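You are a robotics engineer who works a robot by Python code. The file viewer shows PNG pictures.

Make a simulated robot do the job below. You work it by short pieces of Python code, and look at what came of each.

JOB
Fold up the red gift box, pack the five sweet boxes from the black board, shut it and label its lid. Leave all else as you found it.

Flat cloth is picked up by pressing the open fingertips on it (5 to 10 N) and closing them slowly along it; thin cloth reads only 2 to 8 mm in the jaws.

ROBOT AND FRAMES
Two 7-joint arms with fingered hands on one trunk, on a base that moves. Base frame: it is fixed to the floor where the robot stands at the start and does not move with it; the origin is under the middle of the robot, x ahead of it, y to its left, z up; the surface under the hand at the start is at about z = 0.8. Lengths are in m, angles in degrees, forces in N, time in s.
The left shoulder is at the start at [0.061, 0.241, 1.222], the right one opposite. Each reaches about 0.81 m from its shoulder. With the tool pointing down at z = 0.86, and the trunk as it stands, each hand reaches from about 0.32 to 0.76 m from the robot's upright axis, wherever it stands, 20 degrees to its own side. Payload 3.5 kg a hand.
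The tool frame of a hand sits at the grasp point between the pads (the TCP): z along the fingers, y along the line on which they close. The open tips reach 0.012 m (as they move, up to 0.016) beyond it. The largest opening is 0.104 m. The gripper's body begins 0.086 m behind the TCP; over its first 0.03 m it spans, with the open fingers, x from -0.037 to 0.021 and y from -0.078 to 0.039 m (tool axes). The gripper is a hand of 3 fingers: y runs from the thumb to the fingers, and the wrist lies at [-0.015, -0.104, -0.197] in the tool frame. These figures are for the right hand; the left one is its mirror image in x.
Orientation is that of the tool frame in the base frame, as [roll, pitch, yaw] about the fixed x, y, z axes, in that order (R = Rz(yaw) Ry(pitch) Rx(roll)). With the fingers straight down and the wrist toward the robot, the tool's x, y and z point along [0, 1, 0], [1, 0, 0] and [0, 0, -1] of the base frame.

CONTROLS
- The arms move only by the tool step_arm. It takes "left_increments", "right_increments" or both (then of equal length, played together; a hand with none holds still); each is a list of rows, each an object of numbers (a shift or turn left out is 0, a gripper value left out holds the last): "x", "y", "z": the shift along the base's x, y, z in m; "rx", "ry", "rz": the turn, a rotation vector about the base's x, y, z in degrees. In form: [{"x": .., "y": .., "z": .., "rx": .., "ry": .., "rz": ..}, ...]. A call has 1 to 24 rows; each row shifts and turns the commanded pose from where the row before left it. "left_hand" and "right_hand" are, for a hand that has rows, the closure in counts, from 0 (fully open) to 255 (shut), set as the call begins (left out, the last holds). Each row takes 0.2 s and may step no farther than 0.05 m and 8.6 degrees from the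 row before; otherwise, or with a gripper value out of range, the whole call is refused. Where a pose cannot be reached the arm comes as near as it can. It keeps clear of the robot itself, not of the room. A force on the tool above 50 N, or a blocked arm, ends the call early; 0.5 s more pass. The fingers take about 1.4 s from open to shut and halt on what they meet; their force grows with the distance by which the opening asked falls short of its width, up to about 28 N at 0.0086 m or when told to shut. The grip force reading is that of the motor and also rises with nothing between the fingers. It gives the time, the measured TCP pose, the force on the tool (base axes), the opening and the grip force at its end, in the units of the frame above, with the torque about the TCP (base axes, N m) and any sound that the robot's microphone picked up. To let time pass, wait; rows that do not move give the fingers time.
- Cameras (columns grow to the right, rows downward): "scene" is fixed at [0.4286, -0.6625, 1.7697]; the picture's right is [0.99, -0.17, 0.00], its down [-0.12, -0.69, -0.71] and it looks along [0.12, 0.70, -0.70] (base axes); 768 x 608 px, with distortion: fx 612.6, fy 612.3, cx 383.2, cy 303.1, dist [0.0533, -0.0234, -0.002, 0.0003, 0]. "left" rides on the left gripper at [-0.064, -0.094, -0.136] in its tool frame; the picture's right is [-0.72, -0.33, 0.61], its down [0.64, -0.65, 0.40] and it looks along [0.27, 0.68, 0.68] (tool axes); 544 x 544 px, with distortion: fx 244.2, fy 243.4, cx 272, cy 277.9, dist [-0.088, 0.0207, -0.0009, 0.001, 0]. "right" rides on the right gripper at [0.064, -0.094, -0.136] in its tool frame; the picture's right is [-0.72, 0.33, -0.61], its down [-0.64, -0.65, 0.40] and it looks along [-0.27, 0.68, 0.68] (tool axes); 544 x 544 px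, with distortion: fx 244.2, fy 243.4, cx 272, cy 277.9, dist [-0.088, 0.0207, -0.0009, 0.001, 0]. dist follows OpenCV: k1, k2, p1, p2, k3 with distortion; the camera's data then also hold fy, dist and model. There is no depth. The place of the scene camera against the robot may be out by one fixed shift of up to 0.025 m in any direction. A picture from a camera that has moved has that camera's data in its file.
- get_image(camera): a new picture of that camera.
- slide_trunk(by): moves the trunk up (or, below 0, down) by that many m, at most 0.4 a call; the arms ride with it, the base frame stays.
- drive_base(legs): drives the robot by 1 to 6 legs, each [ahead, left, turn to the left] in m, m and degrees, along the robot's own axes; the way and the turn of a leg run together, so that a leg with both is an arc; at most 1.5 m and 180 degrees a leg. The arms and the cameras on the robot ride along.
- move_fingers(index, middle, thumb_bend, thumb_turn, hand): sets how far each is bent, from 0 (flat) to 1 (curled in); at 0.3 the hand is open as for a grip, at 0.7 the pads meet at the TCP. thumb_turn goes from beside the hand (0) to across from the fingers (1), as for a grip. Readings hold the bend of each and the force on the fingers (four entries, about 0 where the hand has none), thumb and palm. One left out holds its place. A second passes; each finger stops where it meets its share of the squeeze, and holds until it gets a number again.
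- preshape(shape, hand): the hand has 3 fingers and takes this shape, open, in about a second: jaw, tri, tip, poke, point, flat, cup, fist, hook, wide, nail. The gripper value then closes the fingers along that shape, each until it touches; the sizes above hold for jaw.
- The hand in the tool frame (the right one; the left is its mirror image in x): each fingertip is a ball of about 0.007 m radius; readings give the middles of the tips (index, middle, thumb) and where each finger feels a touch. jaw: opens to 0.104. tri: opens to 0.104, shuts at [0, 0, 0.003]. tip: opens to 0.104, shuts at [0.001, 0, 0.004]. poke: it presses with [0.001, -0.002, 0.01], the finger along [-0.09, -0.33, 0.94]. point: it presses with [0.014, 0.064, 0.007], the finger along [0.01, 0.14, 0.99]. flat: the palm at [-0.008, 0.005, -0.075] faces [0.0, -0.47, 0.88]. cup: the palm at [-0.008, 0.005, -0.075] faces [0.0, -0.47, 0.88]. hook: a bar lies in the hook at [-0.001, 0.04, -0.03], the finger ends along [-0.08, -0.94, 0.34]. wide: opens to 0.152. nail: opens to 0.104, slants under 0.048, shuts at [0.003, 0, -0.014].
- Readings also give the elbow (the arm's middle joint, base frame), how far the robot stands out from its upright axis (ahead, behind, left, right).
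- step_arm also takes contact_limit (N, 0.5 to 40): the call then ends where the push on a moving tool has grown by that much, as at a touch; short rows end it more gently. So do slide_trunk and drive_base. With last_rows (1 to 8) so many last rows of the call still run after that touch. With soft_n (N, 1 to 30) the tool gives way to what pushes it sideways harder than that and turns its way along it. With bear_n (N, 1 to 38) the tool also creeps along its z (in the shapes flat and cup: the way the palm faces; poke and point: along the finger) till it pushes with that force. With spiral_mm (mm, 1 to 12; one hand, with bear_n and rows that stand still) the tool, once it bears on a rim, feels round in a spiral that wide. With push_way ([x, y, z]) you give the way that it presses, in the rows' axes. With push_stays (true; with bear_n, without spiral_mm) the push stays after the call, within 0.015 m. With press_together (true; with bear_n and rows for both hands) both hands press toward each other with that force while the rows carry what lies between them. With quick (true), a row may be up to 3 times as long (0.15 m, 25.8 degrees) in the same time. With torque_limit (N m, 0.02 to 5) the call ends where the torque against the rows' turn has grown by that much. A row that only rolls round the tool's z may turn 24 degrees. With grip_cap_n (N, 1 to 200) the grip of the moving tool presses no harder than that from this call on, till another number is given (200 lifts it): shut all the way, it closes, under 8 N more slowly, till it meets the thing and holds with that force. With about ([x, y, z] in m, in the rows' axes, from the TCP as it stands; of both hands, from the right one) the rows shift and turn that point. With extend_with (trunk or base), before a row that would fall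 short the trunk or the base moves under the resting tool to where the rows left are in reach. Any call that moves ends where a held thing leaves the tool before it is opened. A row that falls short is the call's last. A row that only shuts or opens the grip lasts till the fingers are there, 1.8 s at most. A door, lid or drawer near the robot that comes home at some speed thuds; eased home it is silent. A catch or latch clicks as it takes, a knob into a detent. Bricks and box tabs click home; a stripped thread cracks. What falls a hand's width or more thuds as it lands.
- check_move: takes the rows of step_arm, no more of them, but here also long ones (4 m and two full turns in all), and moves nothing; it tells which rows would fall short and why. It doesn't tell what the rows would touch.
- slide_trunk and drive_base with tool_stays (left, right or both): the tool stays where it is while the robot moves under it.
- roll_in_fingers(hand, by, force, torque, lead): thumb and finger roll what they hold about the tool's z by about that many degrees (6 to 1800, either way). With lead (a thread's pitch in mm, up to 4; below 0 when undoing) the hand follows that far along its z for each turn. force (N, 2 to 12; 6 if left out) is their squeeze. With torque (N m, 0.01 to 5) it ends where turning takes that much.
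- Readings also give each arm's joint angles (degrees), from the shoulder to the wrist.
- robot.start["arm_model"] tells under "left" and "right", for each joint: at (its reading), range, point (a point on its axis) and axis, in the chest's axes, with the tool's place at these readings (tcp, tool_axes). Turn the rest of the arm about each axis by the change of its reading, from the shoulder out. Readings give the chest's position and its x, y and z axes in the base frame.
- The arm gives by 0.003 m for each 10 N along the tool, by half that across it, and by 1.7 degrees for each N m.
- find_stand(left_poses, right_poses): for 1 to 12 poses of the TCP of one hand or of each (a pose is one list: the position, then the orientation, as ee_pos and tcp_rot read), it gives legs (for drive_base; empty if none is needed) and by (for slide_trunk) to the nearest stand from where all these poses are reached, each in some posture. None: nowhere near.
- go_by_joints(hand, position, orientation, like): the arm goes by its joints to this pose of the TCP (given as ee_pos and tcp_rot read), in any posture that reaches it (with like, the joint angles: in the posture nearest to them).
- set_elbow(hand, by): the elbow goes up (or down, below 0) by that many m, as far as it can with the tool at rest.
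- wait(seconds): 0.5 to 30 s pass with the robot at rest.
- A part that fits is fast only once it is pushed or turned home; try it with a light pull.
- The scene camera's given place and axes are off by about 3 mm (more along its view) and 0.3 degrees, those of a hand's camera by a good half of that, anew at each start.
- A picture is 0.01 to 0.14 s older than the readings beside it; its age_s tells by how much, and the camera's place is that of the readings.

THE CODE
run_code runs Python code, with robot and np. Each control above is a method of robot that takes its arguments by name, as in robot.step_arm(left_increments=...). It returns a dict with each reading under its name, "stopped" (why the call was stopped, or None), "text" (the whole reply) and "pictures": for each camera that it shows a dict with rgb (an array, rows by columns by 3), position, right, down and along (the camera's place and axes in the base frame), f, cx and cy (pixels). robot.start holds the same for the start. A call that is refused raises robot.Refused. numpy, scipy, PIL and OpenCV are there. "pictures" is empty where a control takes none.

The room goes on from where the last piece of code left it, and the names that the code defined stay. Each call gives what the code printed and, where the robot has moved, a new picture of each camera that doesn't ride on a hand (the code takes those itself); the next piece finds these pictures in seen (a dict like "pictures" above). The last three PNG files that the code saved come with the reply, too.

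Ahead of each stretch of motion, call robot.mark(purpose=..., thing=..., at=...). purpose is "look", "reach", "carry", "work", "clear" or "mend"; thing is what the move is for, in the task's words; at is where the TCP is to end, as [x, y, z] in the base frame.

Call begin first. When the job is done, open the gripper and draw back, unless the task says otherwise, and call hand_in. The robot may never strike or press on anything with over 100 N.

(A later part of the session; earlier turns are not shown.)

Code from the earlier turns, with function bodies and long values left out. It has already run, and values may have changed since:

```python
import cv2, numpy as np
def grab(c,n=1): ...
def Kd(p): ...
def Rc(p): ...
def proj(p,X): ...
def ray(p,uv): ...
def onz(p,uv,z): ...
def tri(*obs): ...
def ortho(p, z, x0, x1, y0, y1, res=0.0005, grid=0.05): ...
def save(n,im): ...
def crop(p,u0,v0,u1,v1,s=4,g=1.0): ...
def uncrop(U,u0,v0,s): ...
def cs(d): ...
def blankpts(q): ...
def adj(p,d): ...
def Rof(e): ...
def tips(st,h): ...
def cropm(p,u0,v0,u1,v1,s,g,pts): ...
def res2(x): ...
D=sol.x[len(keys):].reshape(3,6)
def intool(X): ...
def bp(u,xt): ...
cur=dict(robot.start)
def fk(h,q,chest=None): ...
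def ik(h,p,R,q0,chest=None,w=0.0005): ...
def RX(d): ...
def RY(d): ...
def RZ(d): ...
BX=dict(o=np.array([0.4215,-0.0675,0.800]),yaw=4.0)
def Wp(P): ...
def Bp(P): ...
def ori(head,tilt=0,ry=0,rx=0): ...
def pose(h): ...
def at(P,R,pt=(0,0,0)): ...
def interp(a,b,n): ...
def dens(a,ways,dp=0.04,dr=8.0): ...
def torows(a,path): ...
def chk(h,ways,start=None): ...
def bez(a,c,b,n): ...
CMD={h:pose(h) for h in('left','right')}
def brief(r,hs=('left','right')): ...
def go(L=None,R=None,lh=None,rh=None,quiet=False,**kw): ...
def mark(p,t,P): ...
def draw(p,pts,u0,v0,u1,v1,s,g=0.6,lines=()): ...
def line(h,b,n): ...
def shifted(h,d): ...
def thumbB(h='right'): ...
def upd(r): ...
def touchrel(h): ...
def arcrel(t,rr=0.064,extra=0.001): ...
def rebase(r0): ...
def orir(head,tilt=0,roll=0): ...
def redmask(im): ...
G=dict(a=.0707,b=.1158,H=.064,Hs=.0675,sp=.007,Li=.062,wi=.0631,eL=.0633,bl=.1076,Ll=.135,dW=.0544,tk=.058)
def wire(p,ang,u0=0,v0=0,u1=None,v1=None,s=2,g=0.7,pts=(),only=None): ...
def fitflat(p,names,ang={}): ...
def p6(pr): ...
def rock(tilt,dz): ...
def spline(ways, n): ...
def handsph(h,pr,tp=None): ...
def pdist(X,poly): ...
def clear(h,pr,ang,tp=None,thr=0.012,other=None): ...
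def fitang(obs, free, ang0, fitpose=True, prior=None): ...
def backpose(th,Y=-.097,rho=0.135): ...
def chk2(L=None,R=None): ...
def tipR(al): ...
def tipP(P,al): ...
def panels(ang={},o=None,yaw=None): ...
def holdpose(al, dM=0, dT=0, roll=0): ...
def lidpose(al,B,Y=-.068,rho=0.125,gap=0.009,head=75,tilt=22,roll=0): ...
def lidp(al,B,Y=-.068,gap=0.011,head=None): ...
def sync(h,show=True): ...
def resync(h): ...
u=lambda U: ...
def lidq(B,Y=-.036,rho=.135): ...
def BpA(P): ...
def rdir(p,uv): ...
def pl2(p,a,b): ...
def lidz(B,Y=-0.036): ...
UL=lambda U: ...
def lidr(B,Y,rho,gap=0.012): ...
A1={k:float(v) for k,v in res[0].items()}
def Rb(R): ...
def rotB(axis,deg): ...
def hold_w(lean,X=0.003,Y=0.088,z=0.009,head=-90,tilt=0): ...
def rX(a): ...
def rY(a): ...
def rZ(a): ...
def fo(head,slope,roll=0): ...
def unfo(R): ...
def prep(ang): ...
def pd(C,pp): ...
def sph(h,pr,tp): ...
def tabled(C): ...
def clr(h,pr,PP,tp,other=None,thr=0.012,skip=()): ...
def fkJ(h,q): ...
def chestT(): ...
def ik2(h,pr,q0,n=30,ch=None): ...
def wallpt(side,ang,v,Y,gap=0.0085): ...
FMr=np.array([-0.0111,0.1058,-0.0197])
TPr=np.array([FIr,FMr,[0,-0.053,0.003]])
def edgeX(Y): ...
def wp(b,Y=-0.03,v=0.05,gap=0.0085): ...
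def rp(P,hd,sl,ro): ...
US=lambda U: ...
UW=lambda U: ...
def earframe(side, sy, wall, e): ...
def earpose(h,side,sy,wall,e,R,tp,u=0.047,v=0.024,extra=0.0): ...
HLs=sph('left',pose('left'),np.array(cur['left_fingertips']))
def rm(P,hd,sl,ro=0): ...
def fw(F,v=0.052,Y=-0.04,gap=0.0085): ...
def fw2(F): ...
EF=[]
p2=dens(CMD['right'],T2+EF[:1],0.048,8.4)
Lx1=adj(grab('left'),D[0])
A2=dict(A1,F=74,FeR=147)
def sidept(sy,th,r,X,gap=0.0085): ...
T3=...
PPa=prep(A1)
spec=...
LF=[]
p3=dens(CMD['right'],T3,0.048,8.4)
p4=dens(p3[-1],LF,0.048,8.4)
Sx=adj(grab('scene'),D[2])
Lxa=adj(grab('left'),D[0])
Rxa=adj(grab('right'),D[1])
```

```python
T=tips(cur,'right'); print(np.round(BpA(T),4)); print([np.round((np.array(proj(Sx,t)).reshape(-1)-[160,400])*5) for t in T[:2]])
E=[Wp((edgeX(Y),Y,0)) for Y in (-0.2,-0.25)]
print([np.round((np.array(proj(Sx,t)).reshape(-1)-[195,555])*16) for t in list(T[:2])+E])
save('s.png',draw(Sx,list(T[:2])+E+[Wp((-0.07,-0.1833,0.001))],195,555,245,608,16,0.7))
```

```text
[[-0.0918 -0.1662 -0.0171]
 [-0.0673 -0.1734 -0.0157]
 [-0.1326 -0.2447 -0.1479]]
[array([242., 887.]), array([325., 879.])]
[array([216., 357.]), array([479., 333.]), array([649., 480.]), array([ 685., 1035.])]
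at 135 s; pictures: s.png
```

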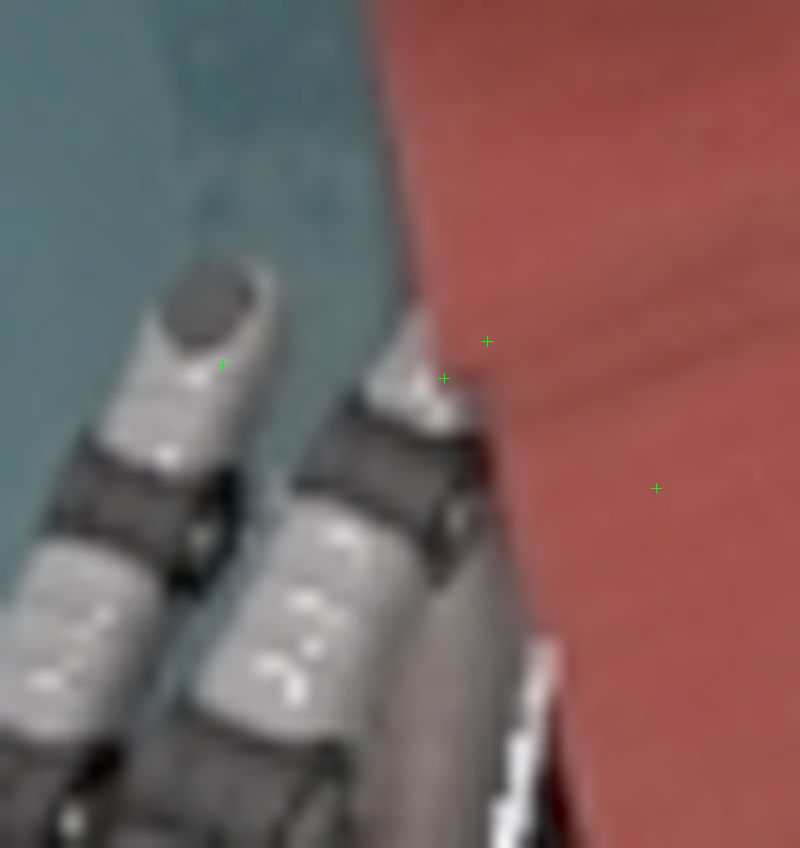

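```python
resync('right')
p4=dens(CMD['right'],LF,0.048,8.4)
mark('work','red gift box right side wall',Bp(p4[-1][0]))
r=go(R=p4); print(cur['right_touch']); brief(cur,['left'])
Sx=adj(grab('scene'),D[2]); Lxa=adj(grab('left'),D[0]); Rxa=adj(grab('right'),D[1])
A1.update(F=71); A2=dict(A1,oR=86,FeR=86,BeR=86)
save('s.png',wire(Sx,A2,160,380,360,608,5))
save('l.png',wire(Lxa,A2,60,20,400,300,3.2)); save('r.png',wire(Rxa,A2,120,60,480,420,3))
```

```text
right joints allow a turn about the tool's z of: [70.0, -360.0]
R B [-0.0087 -0.2281  0.0744] rot [161.5, 0.0, -170.3] F [-0.7, -0.8, -0.6] w 0.1415 gf 0.5 ff [0.1, 0.9, 0.0, 0.0, 0.0, 0.1] q [  8  79 -29  94 -42  66  75]
   tipsB [[-0.0209, -0.1443, 0.1295], [0.0015, -0.1346, 0.1253], [-0.0025, -0.2815, 0.0558]] bend [0.0, 0.01, 0.32, 1.0] cmd-meas [-0.0004  0.0005 -0.0006]
[None, [-0.0057, 0.1125, -0.0181], None]
right joints allow a turn about the tool's z of: [70.0, -360.0]
L B [ 0.0104  0.0853 -0.0061] rot [179.1, -4.7, 11.9] F [3.8, -0.6, 22.3] w 0.1519 gf 0.1 ff [0.1, 18.0, 0.1, 0.1, 4.7, 0.1] q [ 30  14 -54 100  45 -68 -37]
   tipsB [[0.0055, 0.0028, 0.0098], [0.0234, 0.0021, 0.01], [0.0066, 0.1693, 0.0081]] bend [0.14, 0.15, 0.0, 1.0] cmd-meas [-0.0042  0.0019 -0.0107]
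at 138 s; pictures: scene, s.png, l.png, r.png
```

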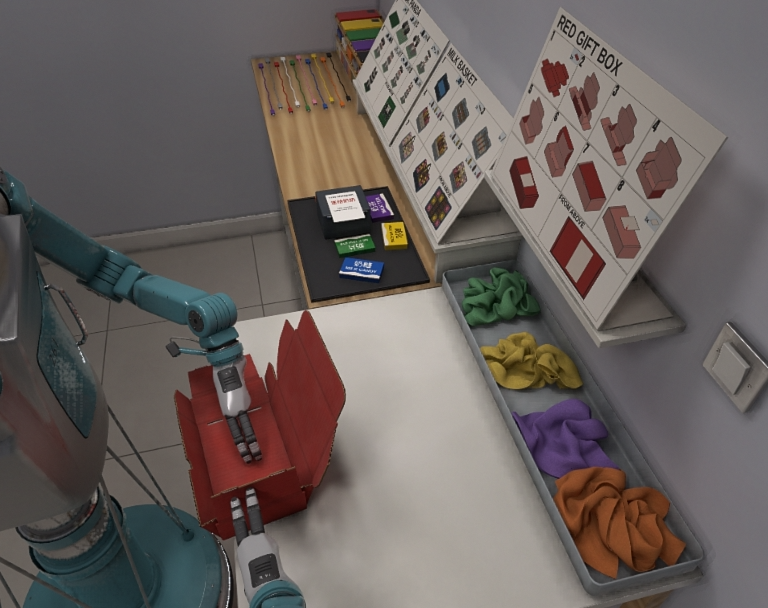

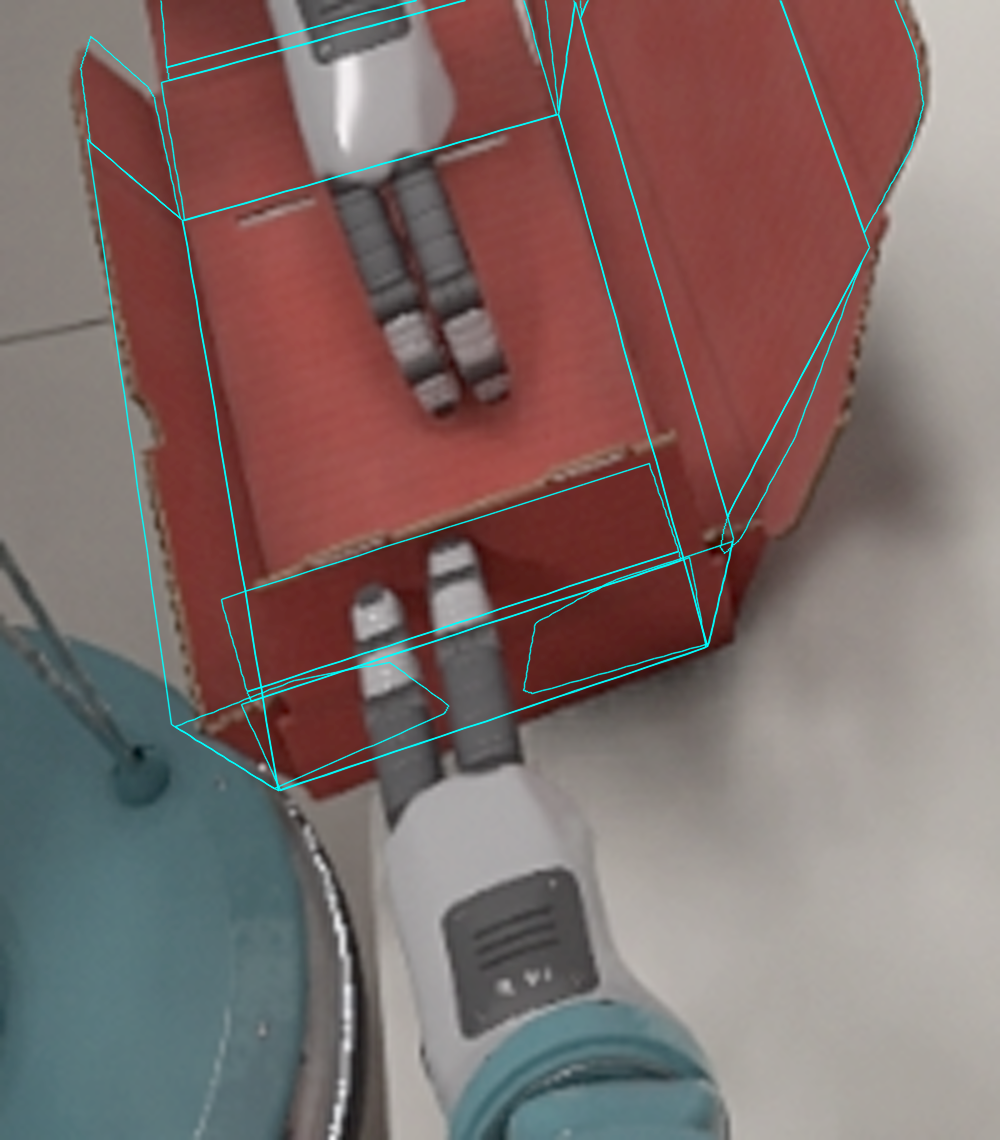

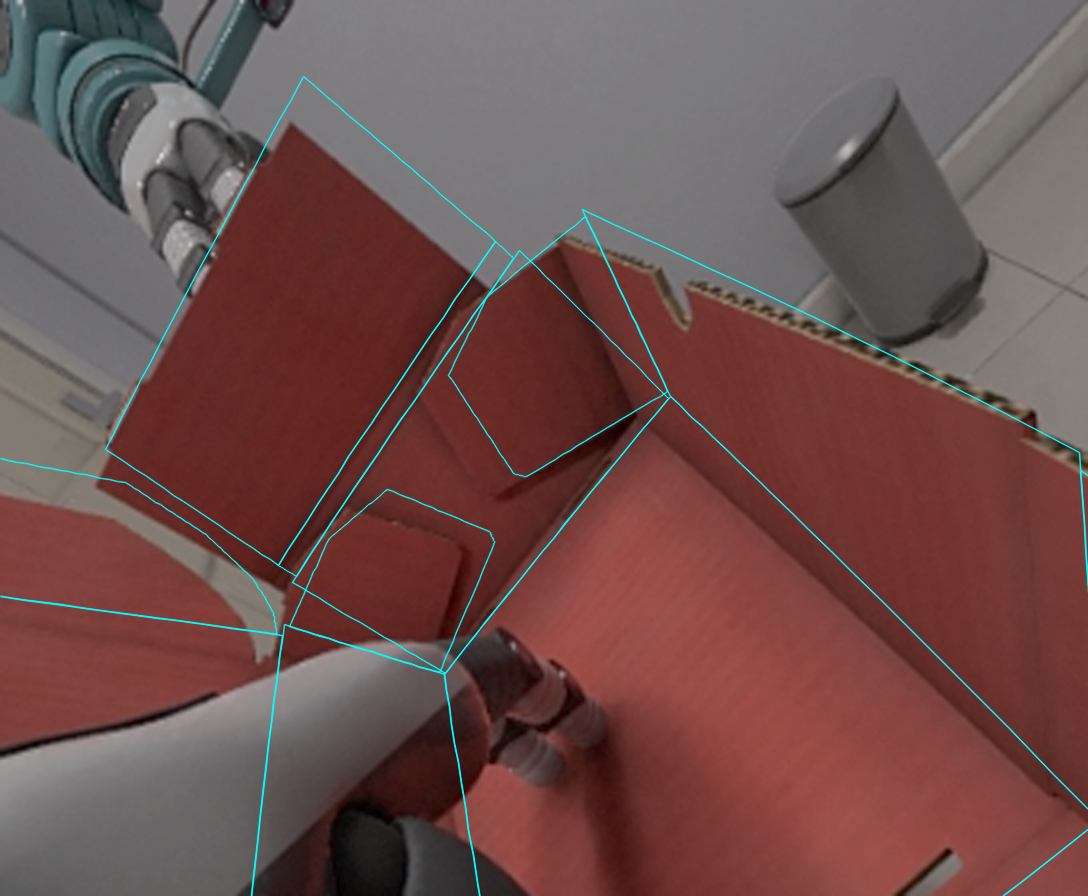

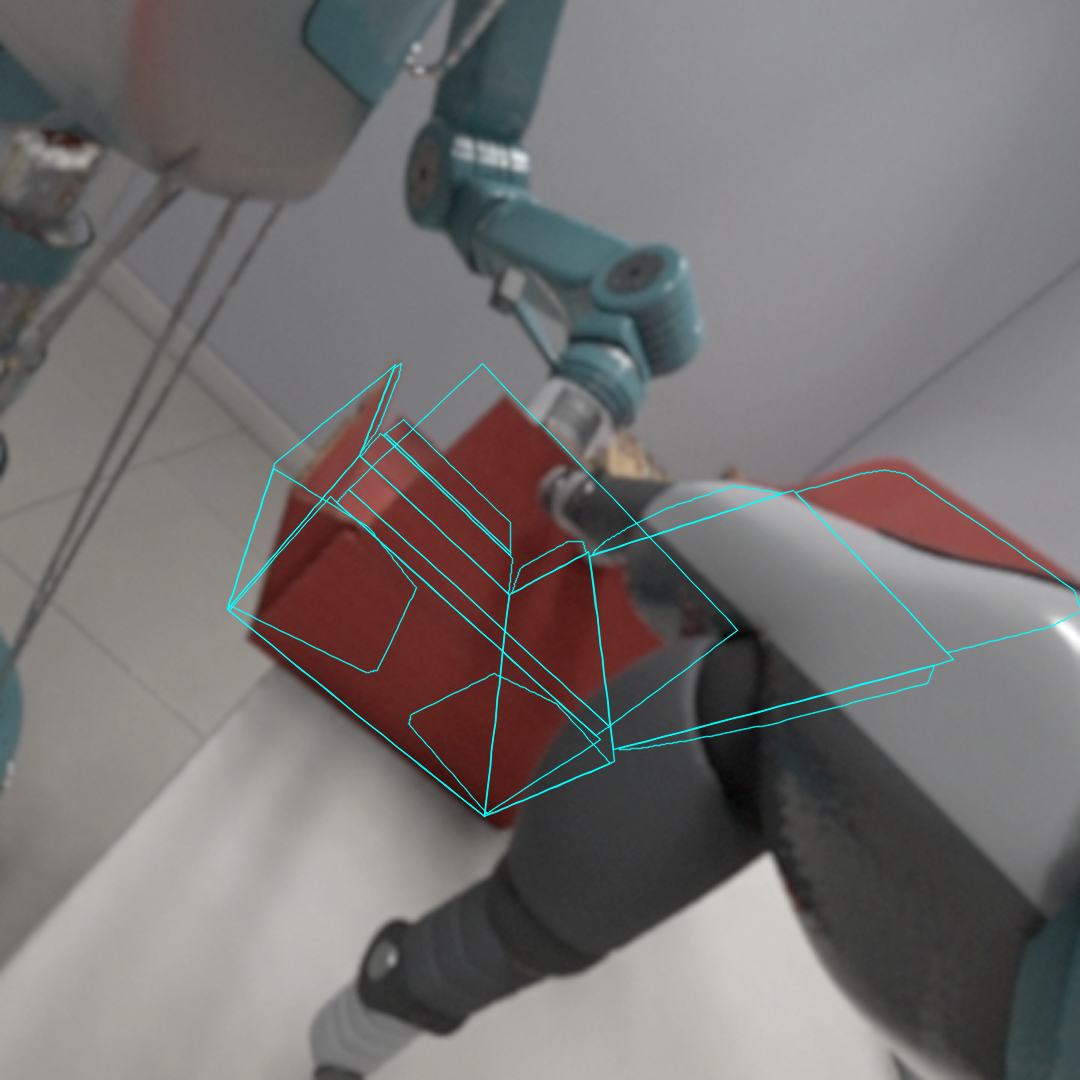

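```python
US=lambda U: uncrop(U,160,380,5); UL=lambda U: uncrop(U,60,20,3.2); UR=lambda U: uncrop(U,120,60,3)
obs=[(Sx,'base',2,US((313,797))),(Sx,'base',1,US((733,640))),(Sx,'iR',2,US((252,585))),(Sx,'iR',1,US((675,437))),(Sx,'F',2,US((200,728))),(Sx,'B',2,US((765,530))),(Sx,'oR',2,US((278,718))),(Sx,'FeL',3,US((84,46))),(Sx,'oL',2,US((155,88))),(Sx,'lid',2,US((887,218))),
(Lxa,'iR',2,UL((291,123))),(Lxa,'iR',1,UL((97,486))),(Lxa,'iR',3,UL((483,288))),(Lxa,'base',2,UL((648,425))),(Lxa,'F',2,UL((562,238))),(Lxa,'F',1,UL((1032,412))),(Lxa,'base',3,UL((1062,797))),
(Rxa,'base',2,UR((248,637))),(Rxa,'iR',2,UR((503,397))),(Rxa,'base',1,UR((503,828)))]
res=fitang(obs,['oR','iR','F','B','lid'],dict(A2,oR=82,iR=10))
BX['o']=res[1].copy(); BX['yaw']=float(res[2]); A2.update({k:float(v) for k,v in res[0].items()})
print([(Y,round(edgeX(Y),4)) for Y in (-0.116,0,0.116,0.17,0.25)])
print(np.round(BpA(tips(cur,'right')),4),np.round(BpA(tips(cur,'left')),4))
save('s.png',wire(Sx,A2,140,290,360,608,3.4)); save('l.png',wire(Lxa,A2,60,20,400,300,3.2))
```

```text
{'B': 77.4, 'lid': -9.7, 'BeL': -7.2, 'BeR': 86.0, 'dR': 31.6, 'dL': -5.1, 'tuck': -1.6, 'F': 69.6, 'FeR': 86.0, 'FeL': -2.0, 'oR': 78.3, 'iR': 22.9} [ 0.2983 -0.0551  0.8005] 12.36 res [0.5 1.3 1.6 0.9 1.8 0.6 4.2 1.6 1.8 2.7 0.7 0.9 6.  3.1 1.1 4.5 1.3 1.6
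 1.1 0.8]
[(-0.116, np.float64(-0.0556)), (0, np.float64(-0.0382)), (0.116, np.float64(-0.0207)), (0.17, np.float64(-0.0126)), (0.25, np.float64(-0.0006))]
[[-0.0328 -0.1394  0.1295]
 [-0.0101 -0.1306  0.1253]
 [-0.0204 -0.2772  0.0558]] [[-0.0002  0.0065  0.0098]
 [ 0.0177  0.005   0.01  ]
 [ 0.0081  0.1728  0.0081]]
at 138 s; pictures: s.png, l.png
```

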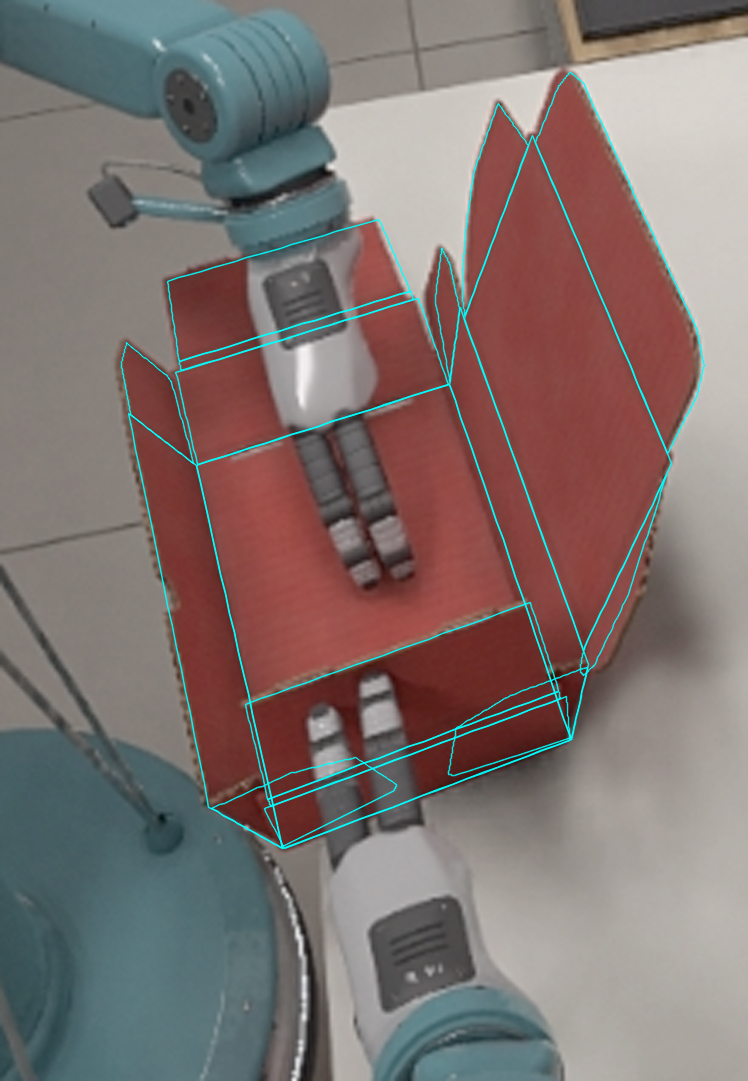

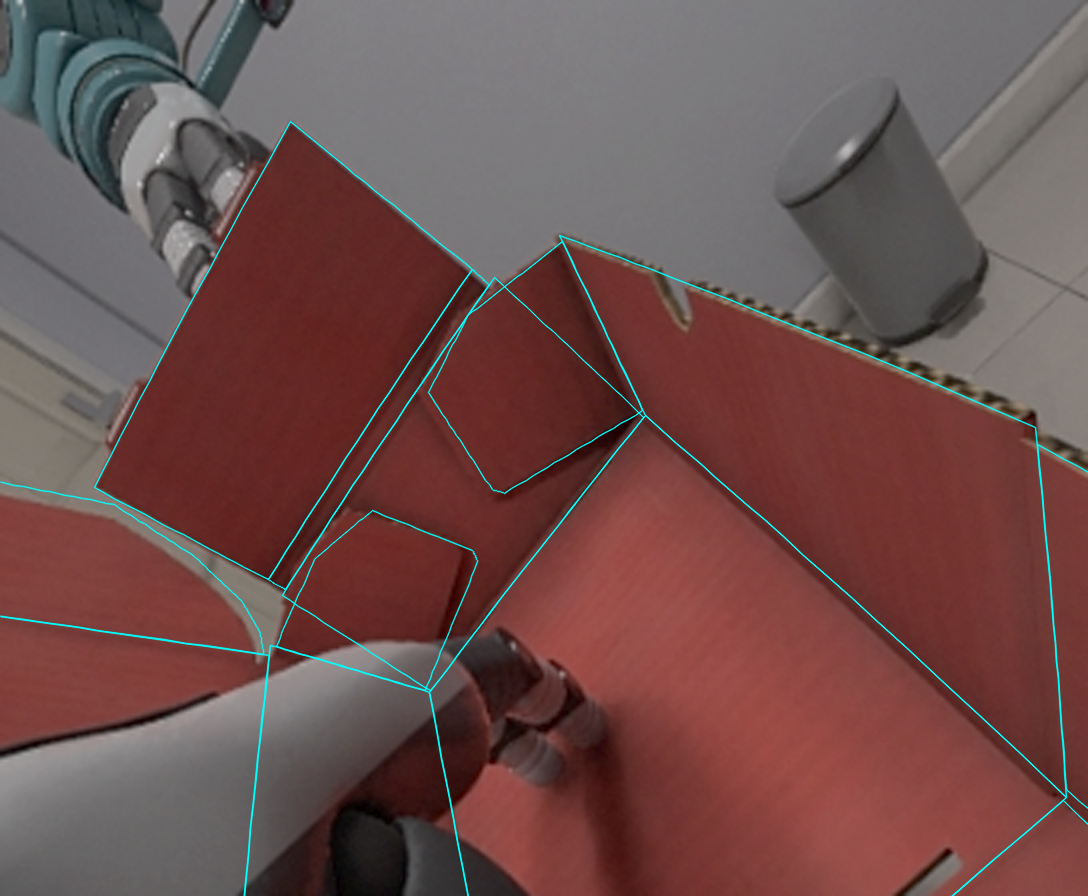

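```python
A1.update(B=77,lid=-10,F=70,BeR=88,FeR=88)
def innerpt(sy,th,ps,r,X,gap=0.0085):
    a=np.radians(th); b=np.radians(th+ps/2); c=np.radians(th+ps)
    y=G['Hs']*np.cos(a)+G['sp']*np.cos(b)+r*np.cos(c)+gap*np.sin(c); z=0.0012+G['Hs']*np.sin(a)+G['sp']*np.sin(b)+r*np.sin(c)-gap*np.cos(c)
    return np.array([X,sy*(G['b']+y),z])
def jawtp(w,h='right'):
    s=1 if h=='right' else -1; zz=0.003+0.005*np.sin(np.pi*w/0.104)
    return np.array([[0.006*s,w/2+0.007,zz+0.0005],[-0.011*s,w/2+0.007,zz+0.001],[0,-w/2-0.0078,zz-0.0005]])
TJ=jawtp(0.051); FJ=(TJ[0]+TJ[1])/2
print('after reshape',np.round([Bp(CMD['right'][0]+CMD['right'][1]@t) for t in jawtp(0.104)],3),clr('right',CMD['right'],prep(dict(A1,oR=58,iR=12)),jawtp(0.104),thr=0.02))
RO=[]; spec=((60,12,0.043,27),(66,15,0.048,34),(74,20,0.049,40),(81,32,0.048,42),(86,52,0.045,42),(88,73,0.043,40),(90,93,0.042,33),(90,105,0.043,27),(90,115,0.045,22))
for th,ps,r_,tl in spec:
    pr=at(innerpt(-1,th,ps,r_,0.0),ori(90,tl),FJ); RO.append(pr)
    print(th,ps,np.round(Bp(pr[0]+pr[1]@FJ),4),np.round(Bp(pr[0]+pr[1]@TJ[2]),4),clr('right',pr,prep(dict(A1,oR=th,iR=ps)),TJ,HLs,thr=0.01))
print(chk2(R=RO))
```

```text
after reshape [[-0.028 -0.166  0.089]
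 [-0.011 -0.166  0.088]
 [-0.027 -0.279  0.053]] {'idx-sR': 19, 'mid-sR': 18, 'idxP-iR': 7, 'idx-iR': -6, 'midP-iR': 2, 'mid-iR': -8}
60 12 [-0.     -0.1738  0.1043] [-0.0025 -0.233   0.0756] {'idx-iR': 1, 'mid-iR': -3}
66 15 [ 0.     -0.1611  0.1157] [-0.0025 -0.2164  0.0799] {'idx-iR': 1, 'mid-iR': 1}
74 20 [ 0.     -0.1402  0.1225] [-0.0025 -0.1914  0.0812] {'idx-iR': 1, 'mid-iR': 1}
81 32 [-0.     -0.1146  0.1223] [-0.0025 -0.1643  0.0792] {'idx-iR': 1, 'mid-iR': 0}
86 52 [-0.     -0.0901  0.1115] [-0.0025 -0.1399  0.0684] {'idx-iR': 1, 'mid-iR': 0}
88 73 [ 0.     -0.0763  0.0965] [-0.0025 -0.1275  0.0551] {'thb-oR': 1, 'thb-sR': 8, 'idx-iR': 1, 'mid-iR': 0}
90 93 [ 0.     -0.0683  0.0798] [-0.0025 -0.1242  0.045 ] {'thb-FeR': 8, 'thb-oR': 0, 'idx-iR': 1, 'mid-iR': 0}
90 105 [ 0.     -0.0665  0.07  ] [-0.0025 -0.1257  0.0413] {'thb-BeR': 10, 'thb-FeR': 8, 'thb-oR': 1, 'idx-iR': 1, 'mid-iR': 1}
90 115 [ 0.     -0.0655  0.0611] [-0.0025 -0.127   0.0377] {'thb-BeR': 10, 'thb-FeR': 7, 'thb-oR': 2, 'idx-iR': 1, 'mid-iR': 1}
every row is in reach
right fingertips at the last pose, as now bent (base frame): [[0.287, -0.077, 0.918], [0.308, -0.063, 0.915], [0.334, -0.202, 0.835]]
at 138 s; pictures: scene
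```

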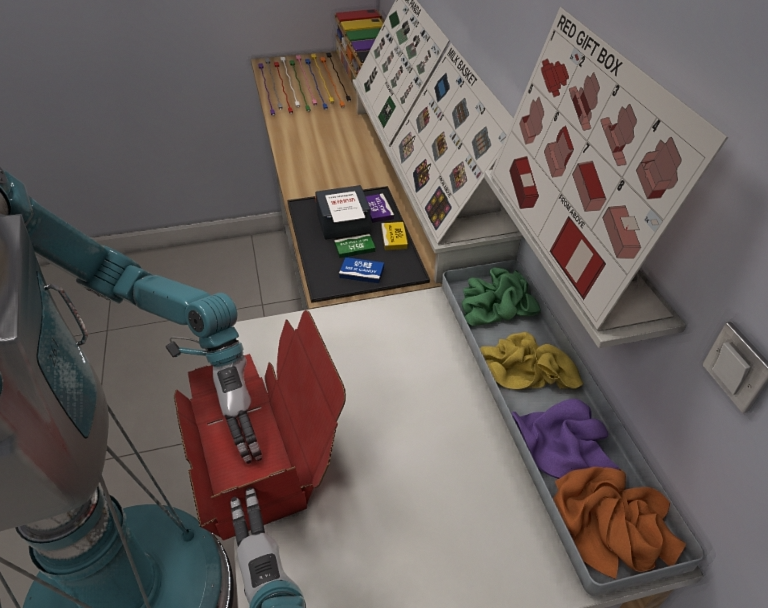

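```python
mark('work','red gift box right inner wall',Bp(RO[-1][0]))
upd(robot.preshape(shape='jaw',hand='right')); resync('right')
p5=dens(CMD['right'],RO[1:],0.03,8.4); print(len(p5))
r=go(R=p5,rh=130); print(cur['right_touch'],cur['right_fingertips'])
Sx=adj(grab('scene'),D[2]); Lxa=adj(grab('left'),D[0]); Rxa=adj(grab('right'),D[1])
A2=dict(A1,oR=90,iR=115)
save('s.png',wire(Sx,A2,160,380,360,608,5))
save('l.png',wire(Lxa,A2,100,60,360,280,4.5)); save('r.png',wire(Rxa,A2,120,100,480,420,3))
```

```text
9
right joints allow a turn about the tool's z of: [40.0, -290.0]
R B [-0.0023 -0.0992  0.0697] rot [155.7, 0.7, -167.5] F [-1.4, -10.8, 26.0] w 0.0523 gf 0.0 ff [8.1, 18.1, 0.1, 0.0, 0.0, 0.0] q [ 21  65 -38 102 -54  60  89]
   tipsB [[-0.0082, -0.0669, 0.0799], [0.0083, -0.0693, 0.0811], [-0.0026, -0.1294, 0.0527]] bend [0.5, 0.51, 0.5, 1.0] cmd-meas [-0.0003  0.0003 -0.0126]
[[0.0105, 0.0345, 0.0107], [-0.0087, 0.0315, 0.0091], None] [[0.0057, 0.0337, 0.004], [-0.0108, 0.0319, 0.002], [0.0006, -0.0345, 0.0031]]
at 141 s; pictures: scene, s.png, l.png, r.png
```

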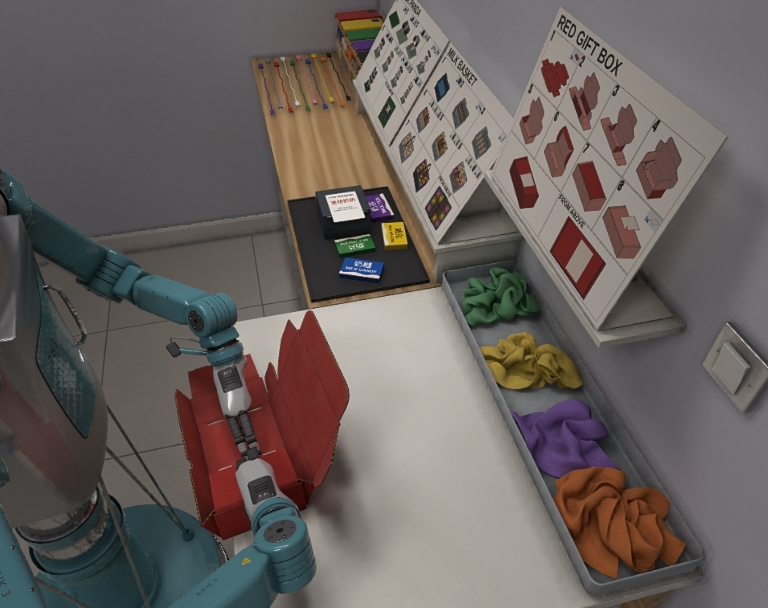

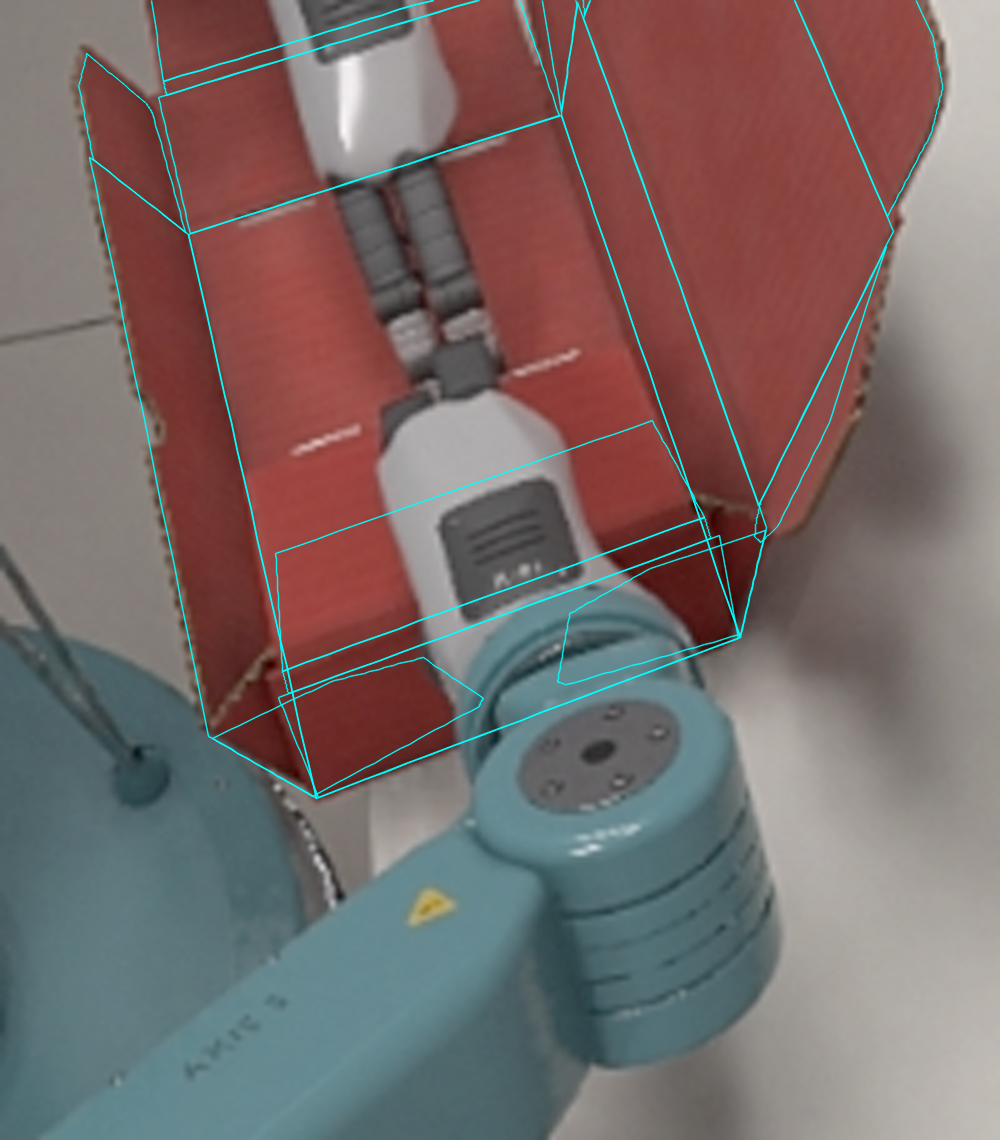

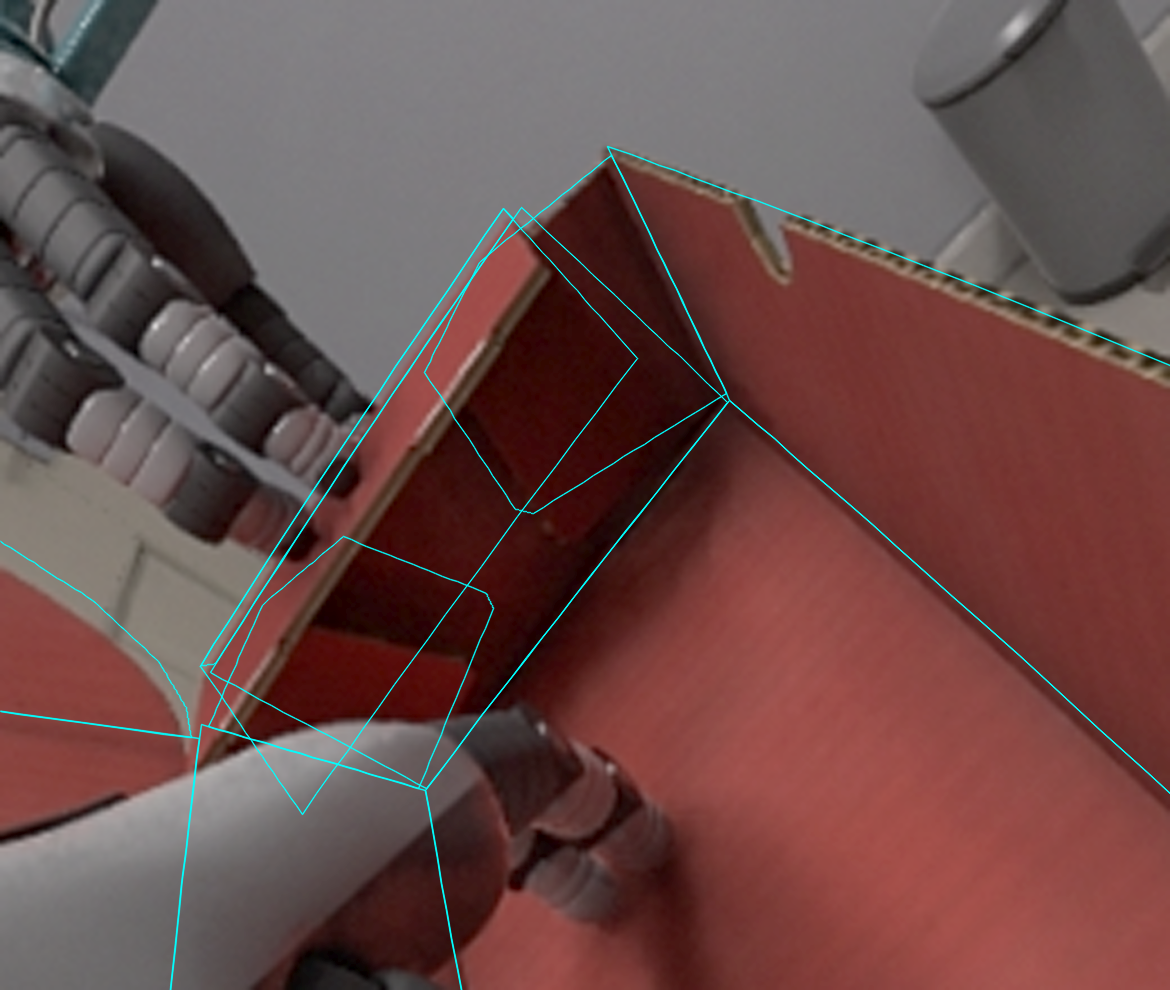

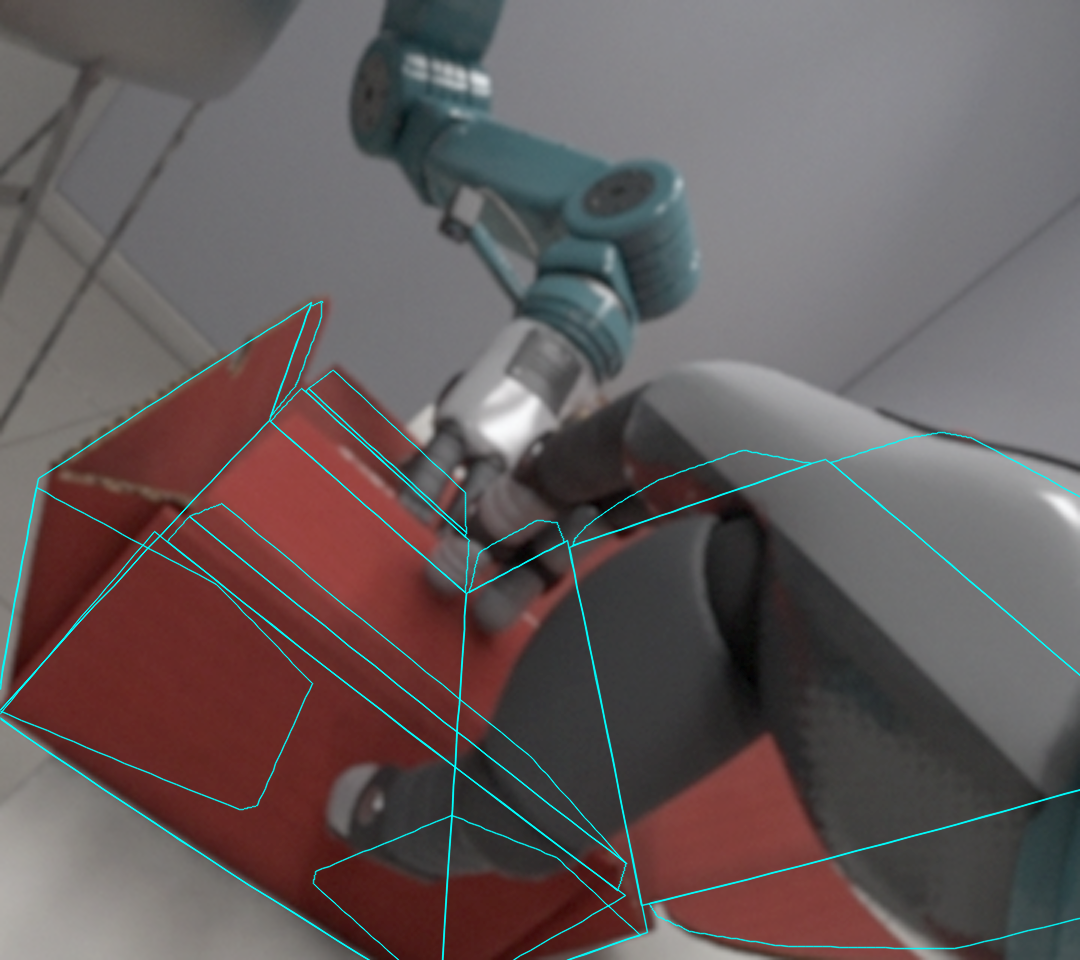

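```python
US=lambda U: uncrop(U,160,380,5); UL=lambda U: uncrop(U,100,60,4.5); UR=lambda U: uncrop(U,120,100,3)
obs=[(Sx,'base',2,US((316,797))),(Sx,'base',1,US((738,638))),(Sx,'iR',2,US((250,473))),(Sx,'iR',1,US((622,352))),(Sx,'F',2,US((206,733))),(Sx,'oR',2,US((268,668))),
(Lxa,'iR',2,UL((545,268))),(Lxa,'iR',3,UL((522,238))),(Lxa,'F',2,UL((608,152))),(Lxa,'base',2,UL((728,402))),(Lxa,'FeR',2,UL((548,526))),(Lxa,'BeR',3,UL((312,628))),(Lxa,'BeR',2,UL((465,660))),
(Rxa,'oR',2,UR((165,507))),(Rxa,'F',2,UR((55,474))),(Rxa,'base',2,UR((2,705)))]
res=fitang(obs,['oR','iR','F','FeR','BeR'],dict(A1,oR=100,iR=80,FeR=115,BeR=110),fitpose=False)
save('l.png',wire(Lxa,res[0],100,60,360,280,4.5,g=0.45)); save('r.png',crop(Rxa,110,220,350,430,5,0.6))
print(np.round(BpA(panels(res[0])['sR']),4),np.round(BpA(panels(res[0])['FeR']),4))
```

```text
{'B': 77.0, 'lid': -10.0, 'BeL': -7.2, 'BeR': 371.0, 'dR': 31.6, 'dL': -5.1, 'tuck': -1.6, 'F': 70.7, 'FeR': 112.0, 'FeL': -2.0, 'oR': 98.8, 'iR': 80.9} [ 0.2983 -0.0551  0.8005] 12.35 res [ 0.1  0.3  0.5  2.5  0.8  0.8  1.2  5.5  1.   0.5  2.   5.9 13.3  2.5
  4.4  3.1]
[[ 0.067  -0.1055  0.0679]
 [ 0.067  -0.1002  0.0725]
 [-0.067  -0.1002  0.0725]
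 [-0.067  -0.1055  0.0679]] [[-0.0714 -0.1158  0.0031]
 [-0.0188 -0.0934  0.0215]
 [-0.0171 -0.0921  0.0258]
 [-0.0301 -0.0921  0.0631]
 [-0.0563 -0.1014  0.068 ]
 [-0.0912 -0.1158  0.0597]]
at 141 s; pictures: l.png, r.png
```

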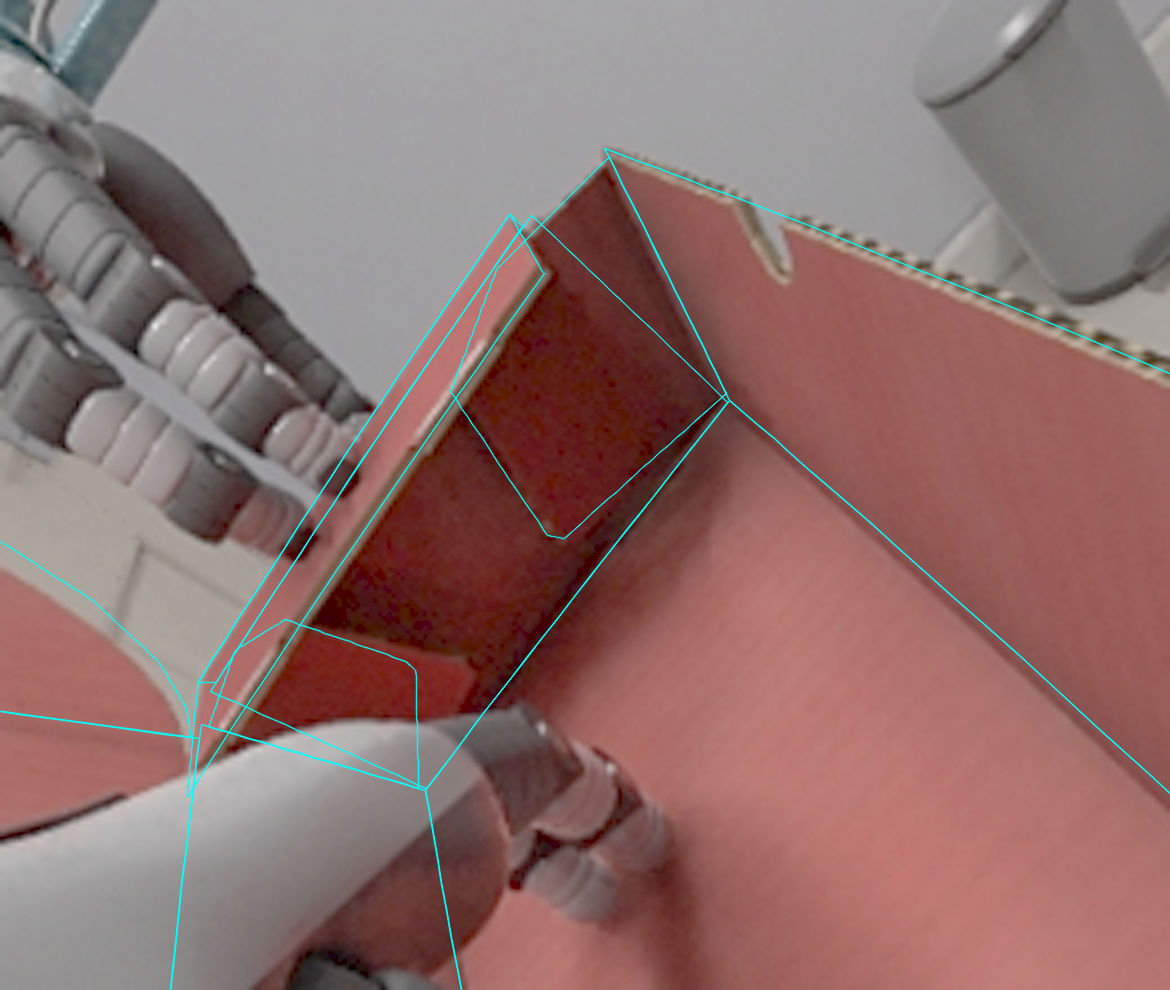

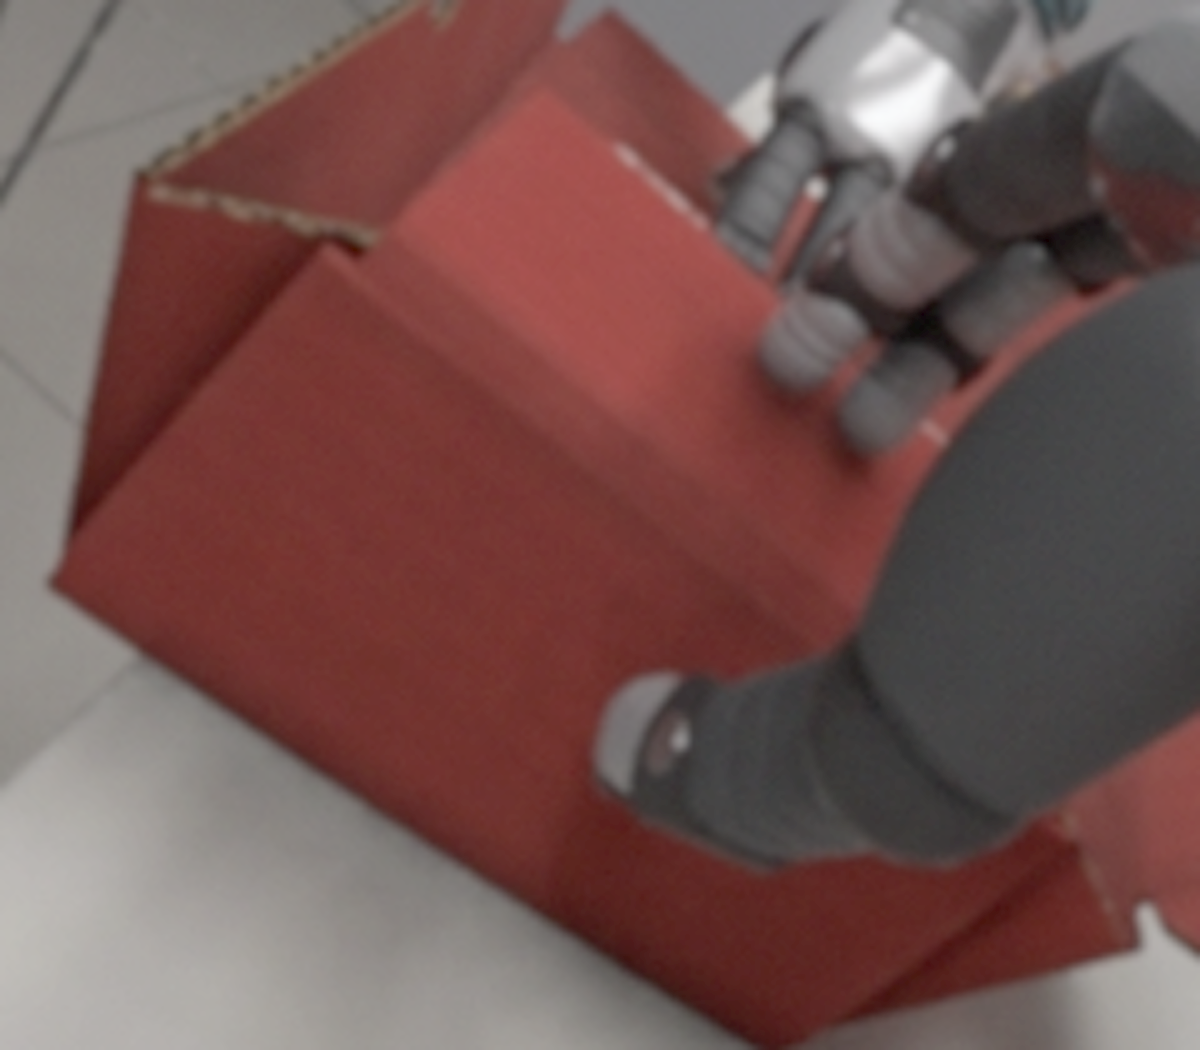

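```python
def jawtp(w,h='right'):
    s=1 if h=='right' else -1
    return np.array([[0.006*s,w/2+0.007,0.004],[-0.011*s,w/2+0.007,0.004],[0,-w/2-0.0078,0.003]])
TJ=jawtp(0.052); FJ=(TJ[0]+TJ[1])/2
resync('right'); print(np.round(Bp(CMD['right'][0]+CMD['right'][1]@FJ),4))
ways=[at((0,-0.0675,0.076),ori(90,23),FJ),at((0,-0.069,0.0845),ori(90,24),FJ),at((0,-0.075,0.0865),ori(90,25),FJ),at((0,-0.0815,0.0865),ori(90,26),FJ)]
mark('mend','red gift box right inner wall',Bp(ways[-1][0]))
r=go(R=ways); print(cur['right_touch'],cur['right_fingertips'])
Sx=adj(grab('scene'),D[2]); Lxa=adj(grab('left'),D[0]); Rxa=adj(grab('right'),D[1])
A2=dict(A1,oR=88,iR=86,FeR=90,BeR=90)
save('s.png',wire(Sx,A2,180,430,330,560,7))
save('l.png',wire(Lxa,A2,100,60,360,280,4.5,g=0.5)); save('r.png',wire(Rxa,A2,100,200,380,440,4))
```

```text
[ 0.0002 -0.0651  0.0674]
right joints allow a turn about the tool's z of: [50.0, -290.0]
R B [-0.0035 -0.1128  0.0757] rot [153.6, 0.2, -167.7] F [-0.3, 0.3, 3.1] w 0.0518 gf 0.0 ff [0.4, 2.2, 0.0, 0.0, 0.0, 0.0] q [ 20  66 -36 100 -50  62  85]
   tipsB [[-0.0103, -0.0822, 0.0852], [0.0077, -0.0802, 0.088], [-0.0041, -0.1423, 0.0576]] bend [0.5, 0.48, 0.5, 1.0] cmd-meas [ 0.001   0.0001 -0.0001]
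[[0.0094, 0.0342, 0.0119], [-0.0085, 0.0341, 0.0131], None] [[0.0068, 0.0316, 0.005], [-0.0112, 0.0347, 0.0035], [0.0006, -0.0345, 0.0031]]
at 143 s; pictures: scene, s.png, l.png, r.png
```

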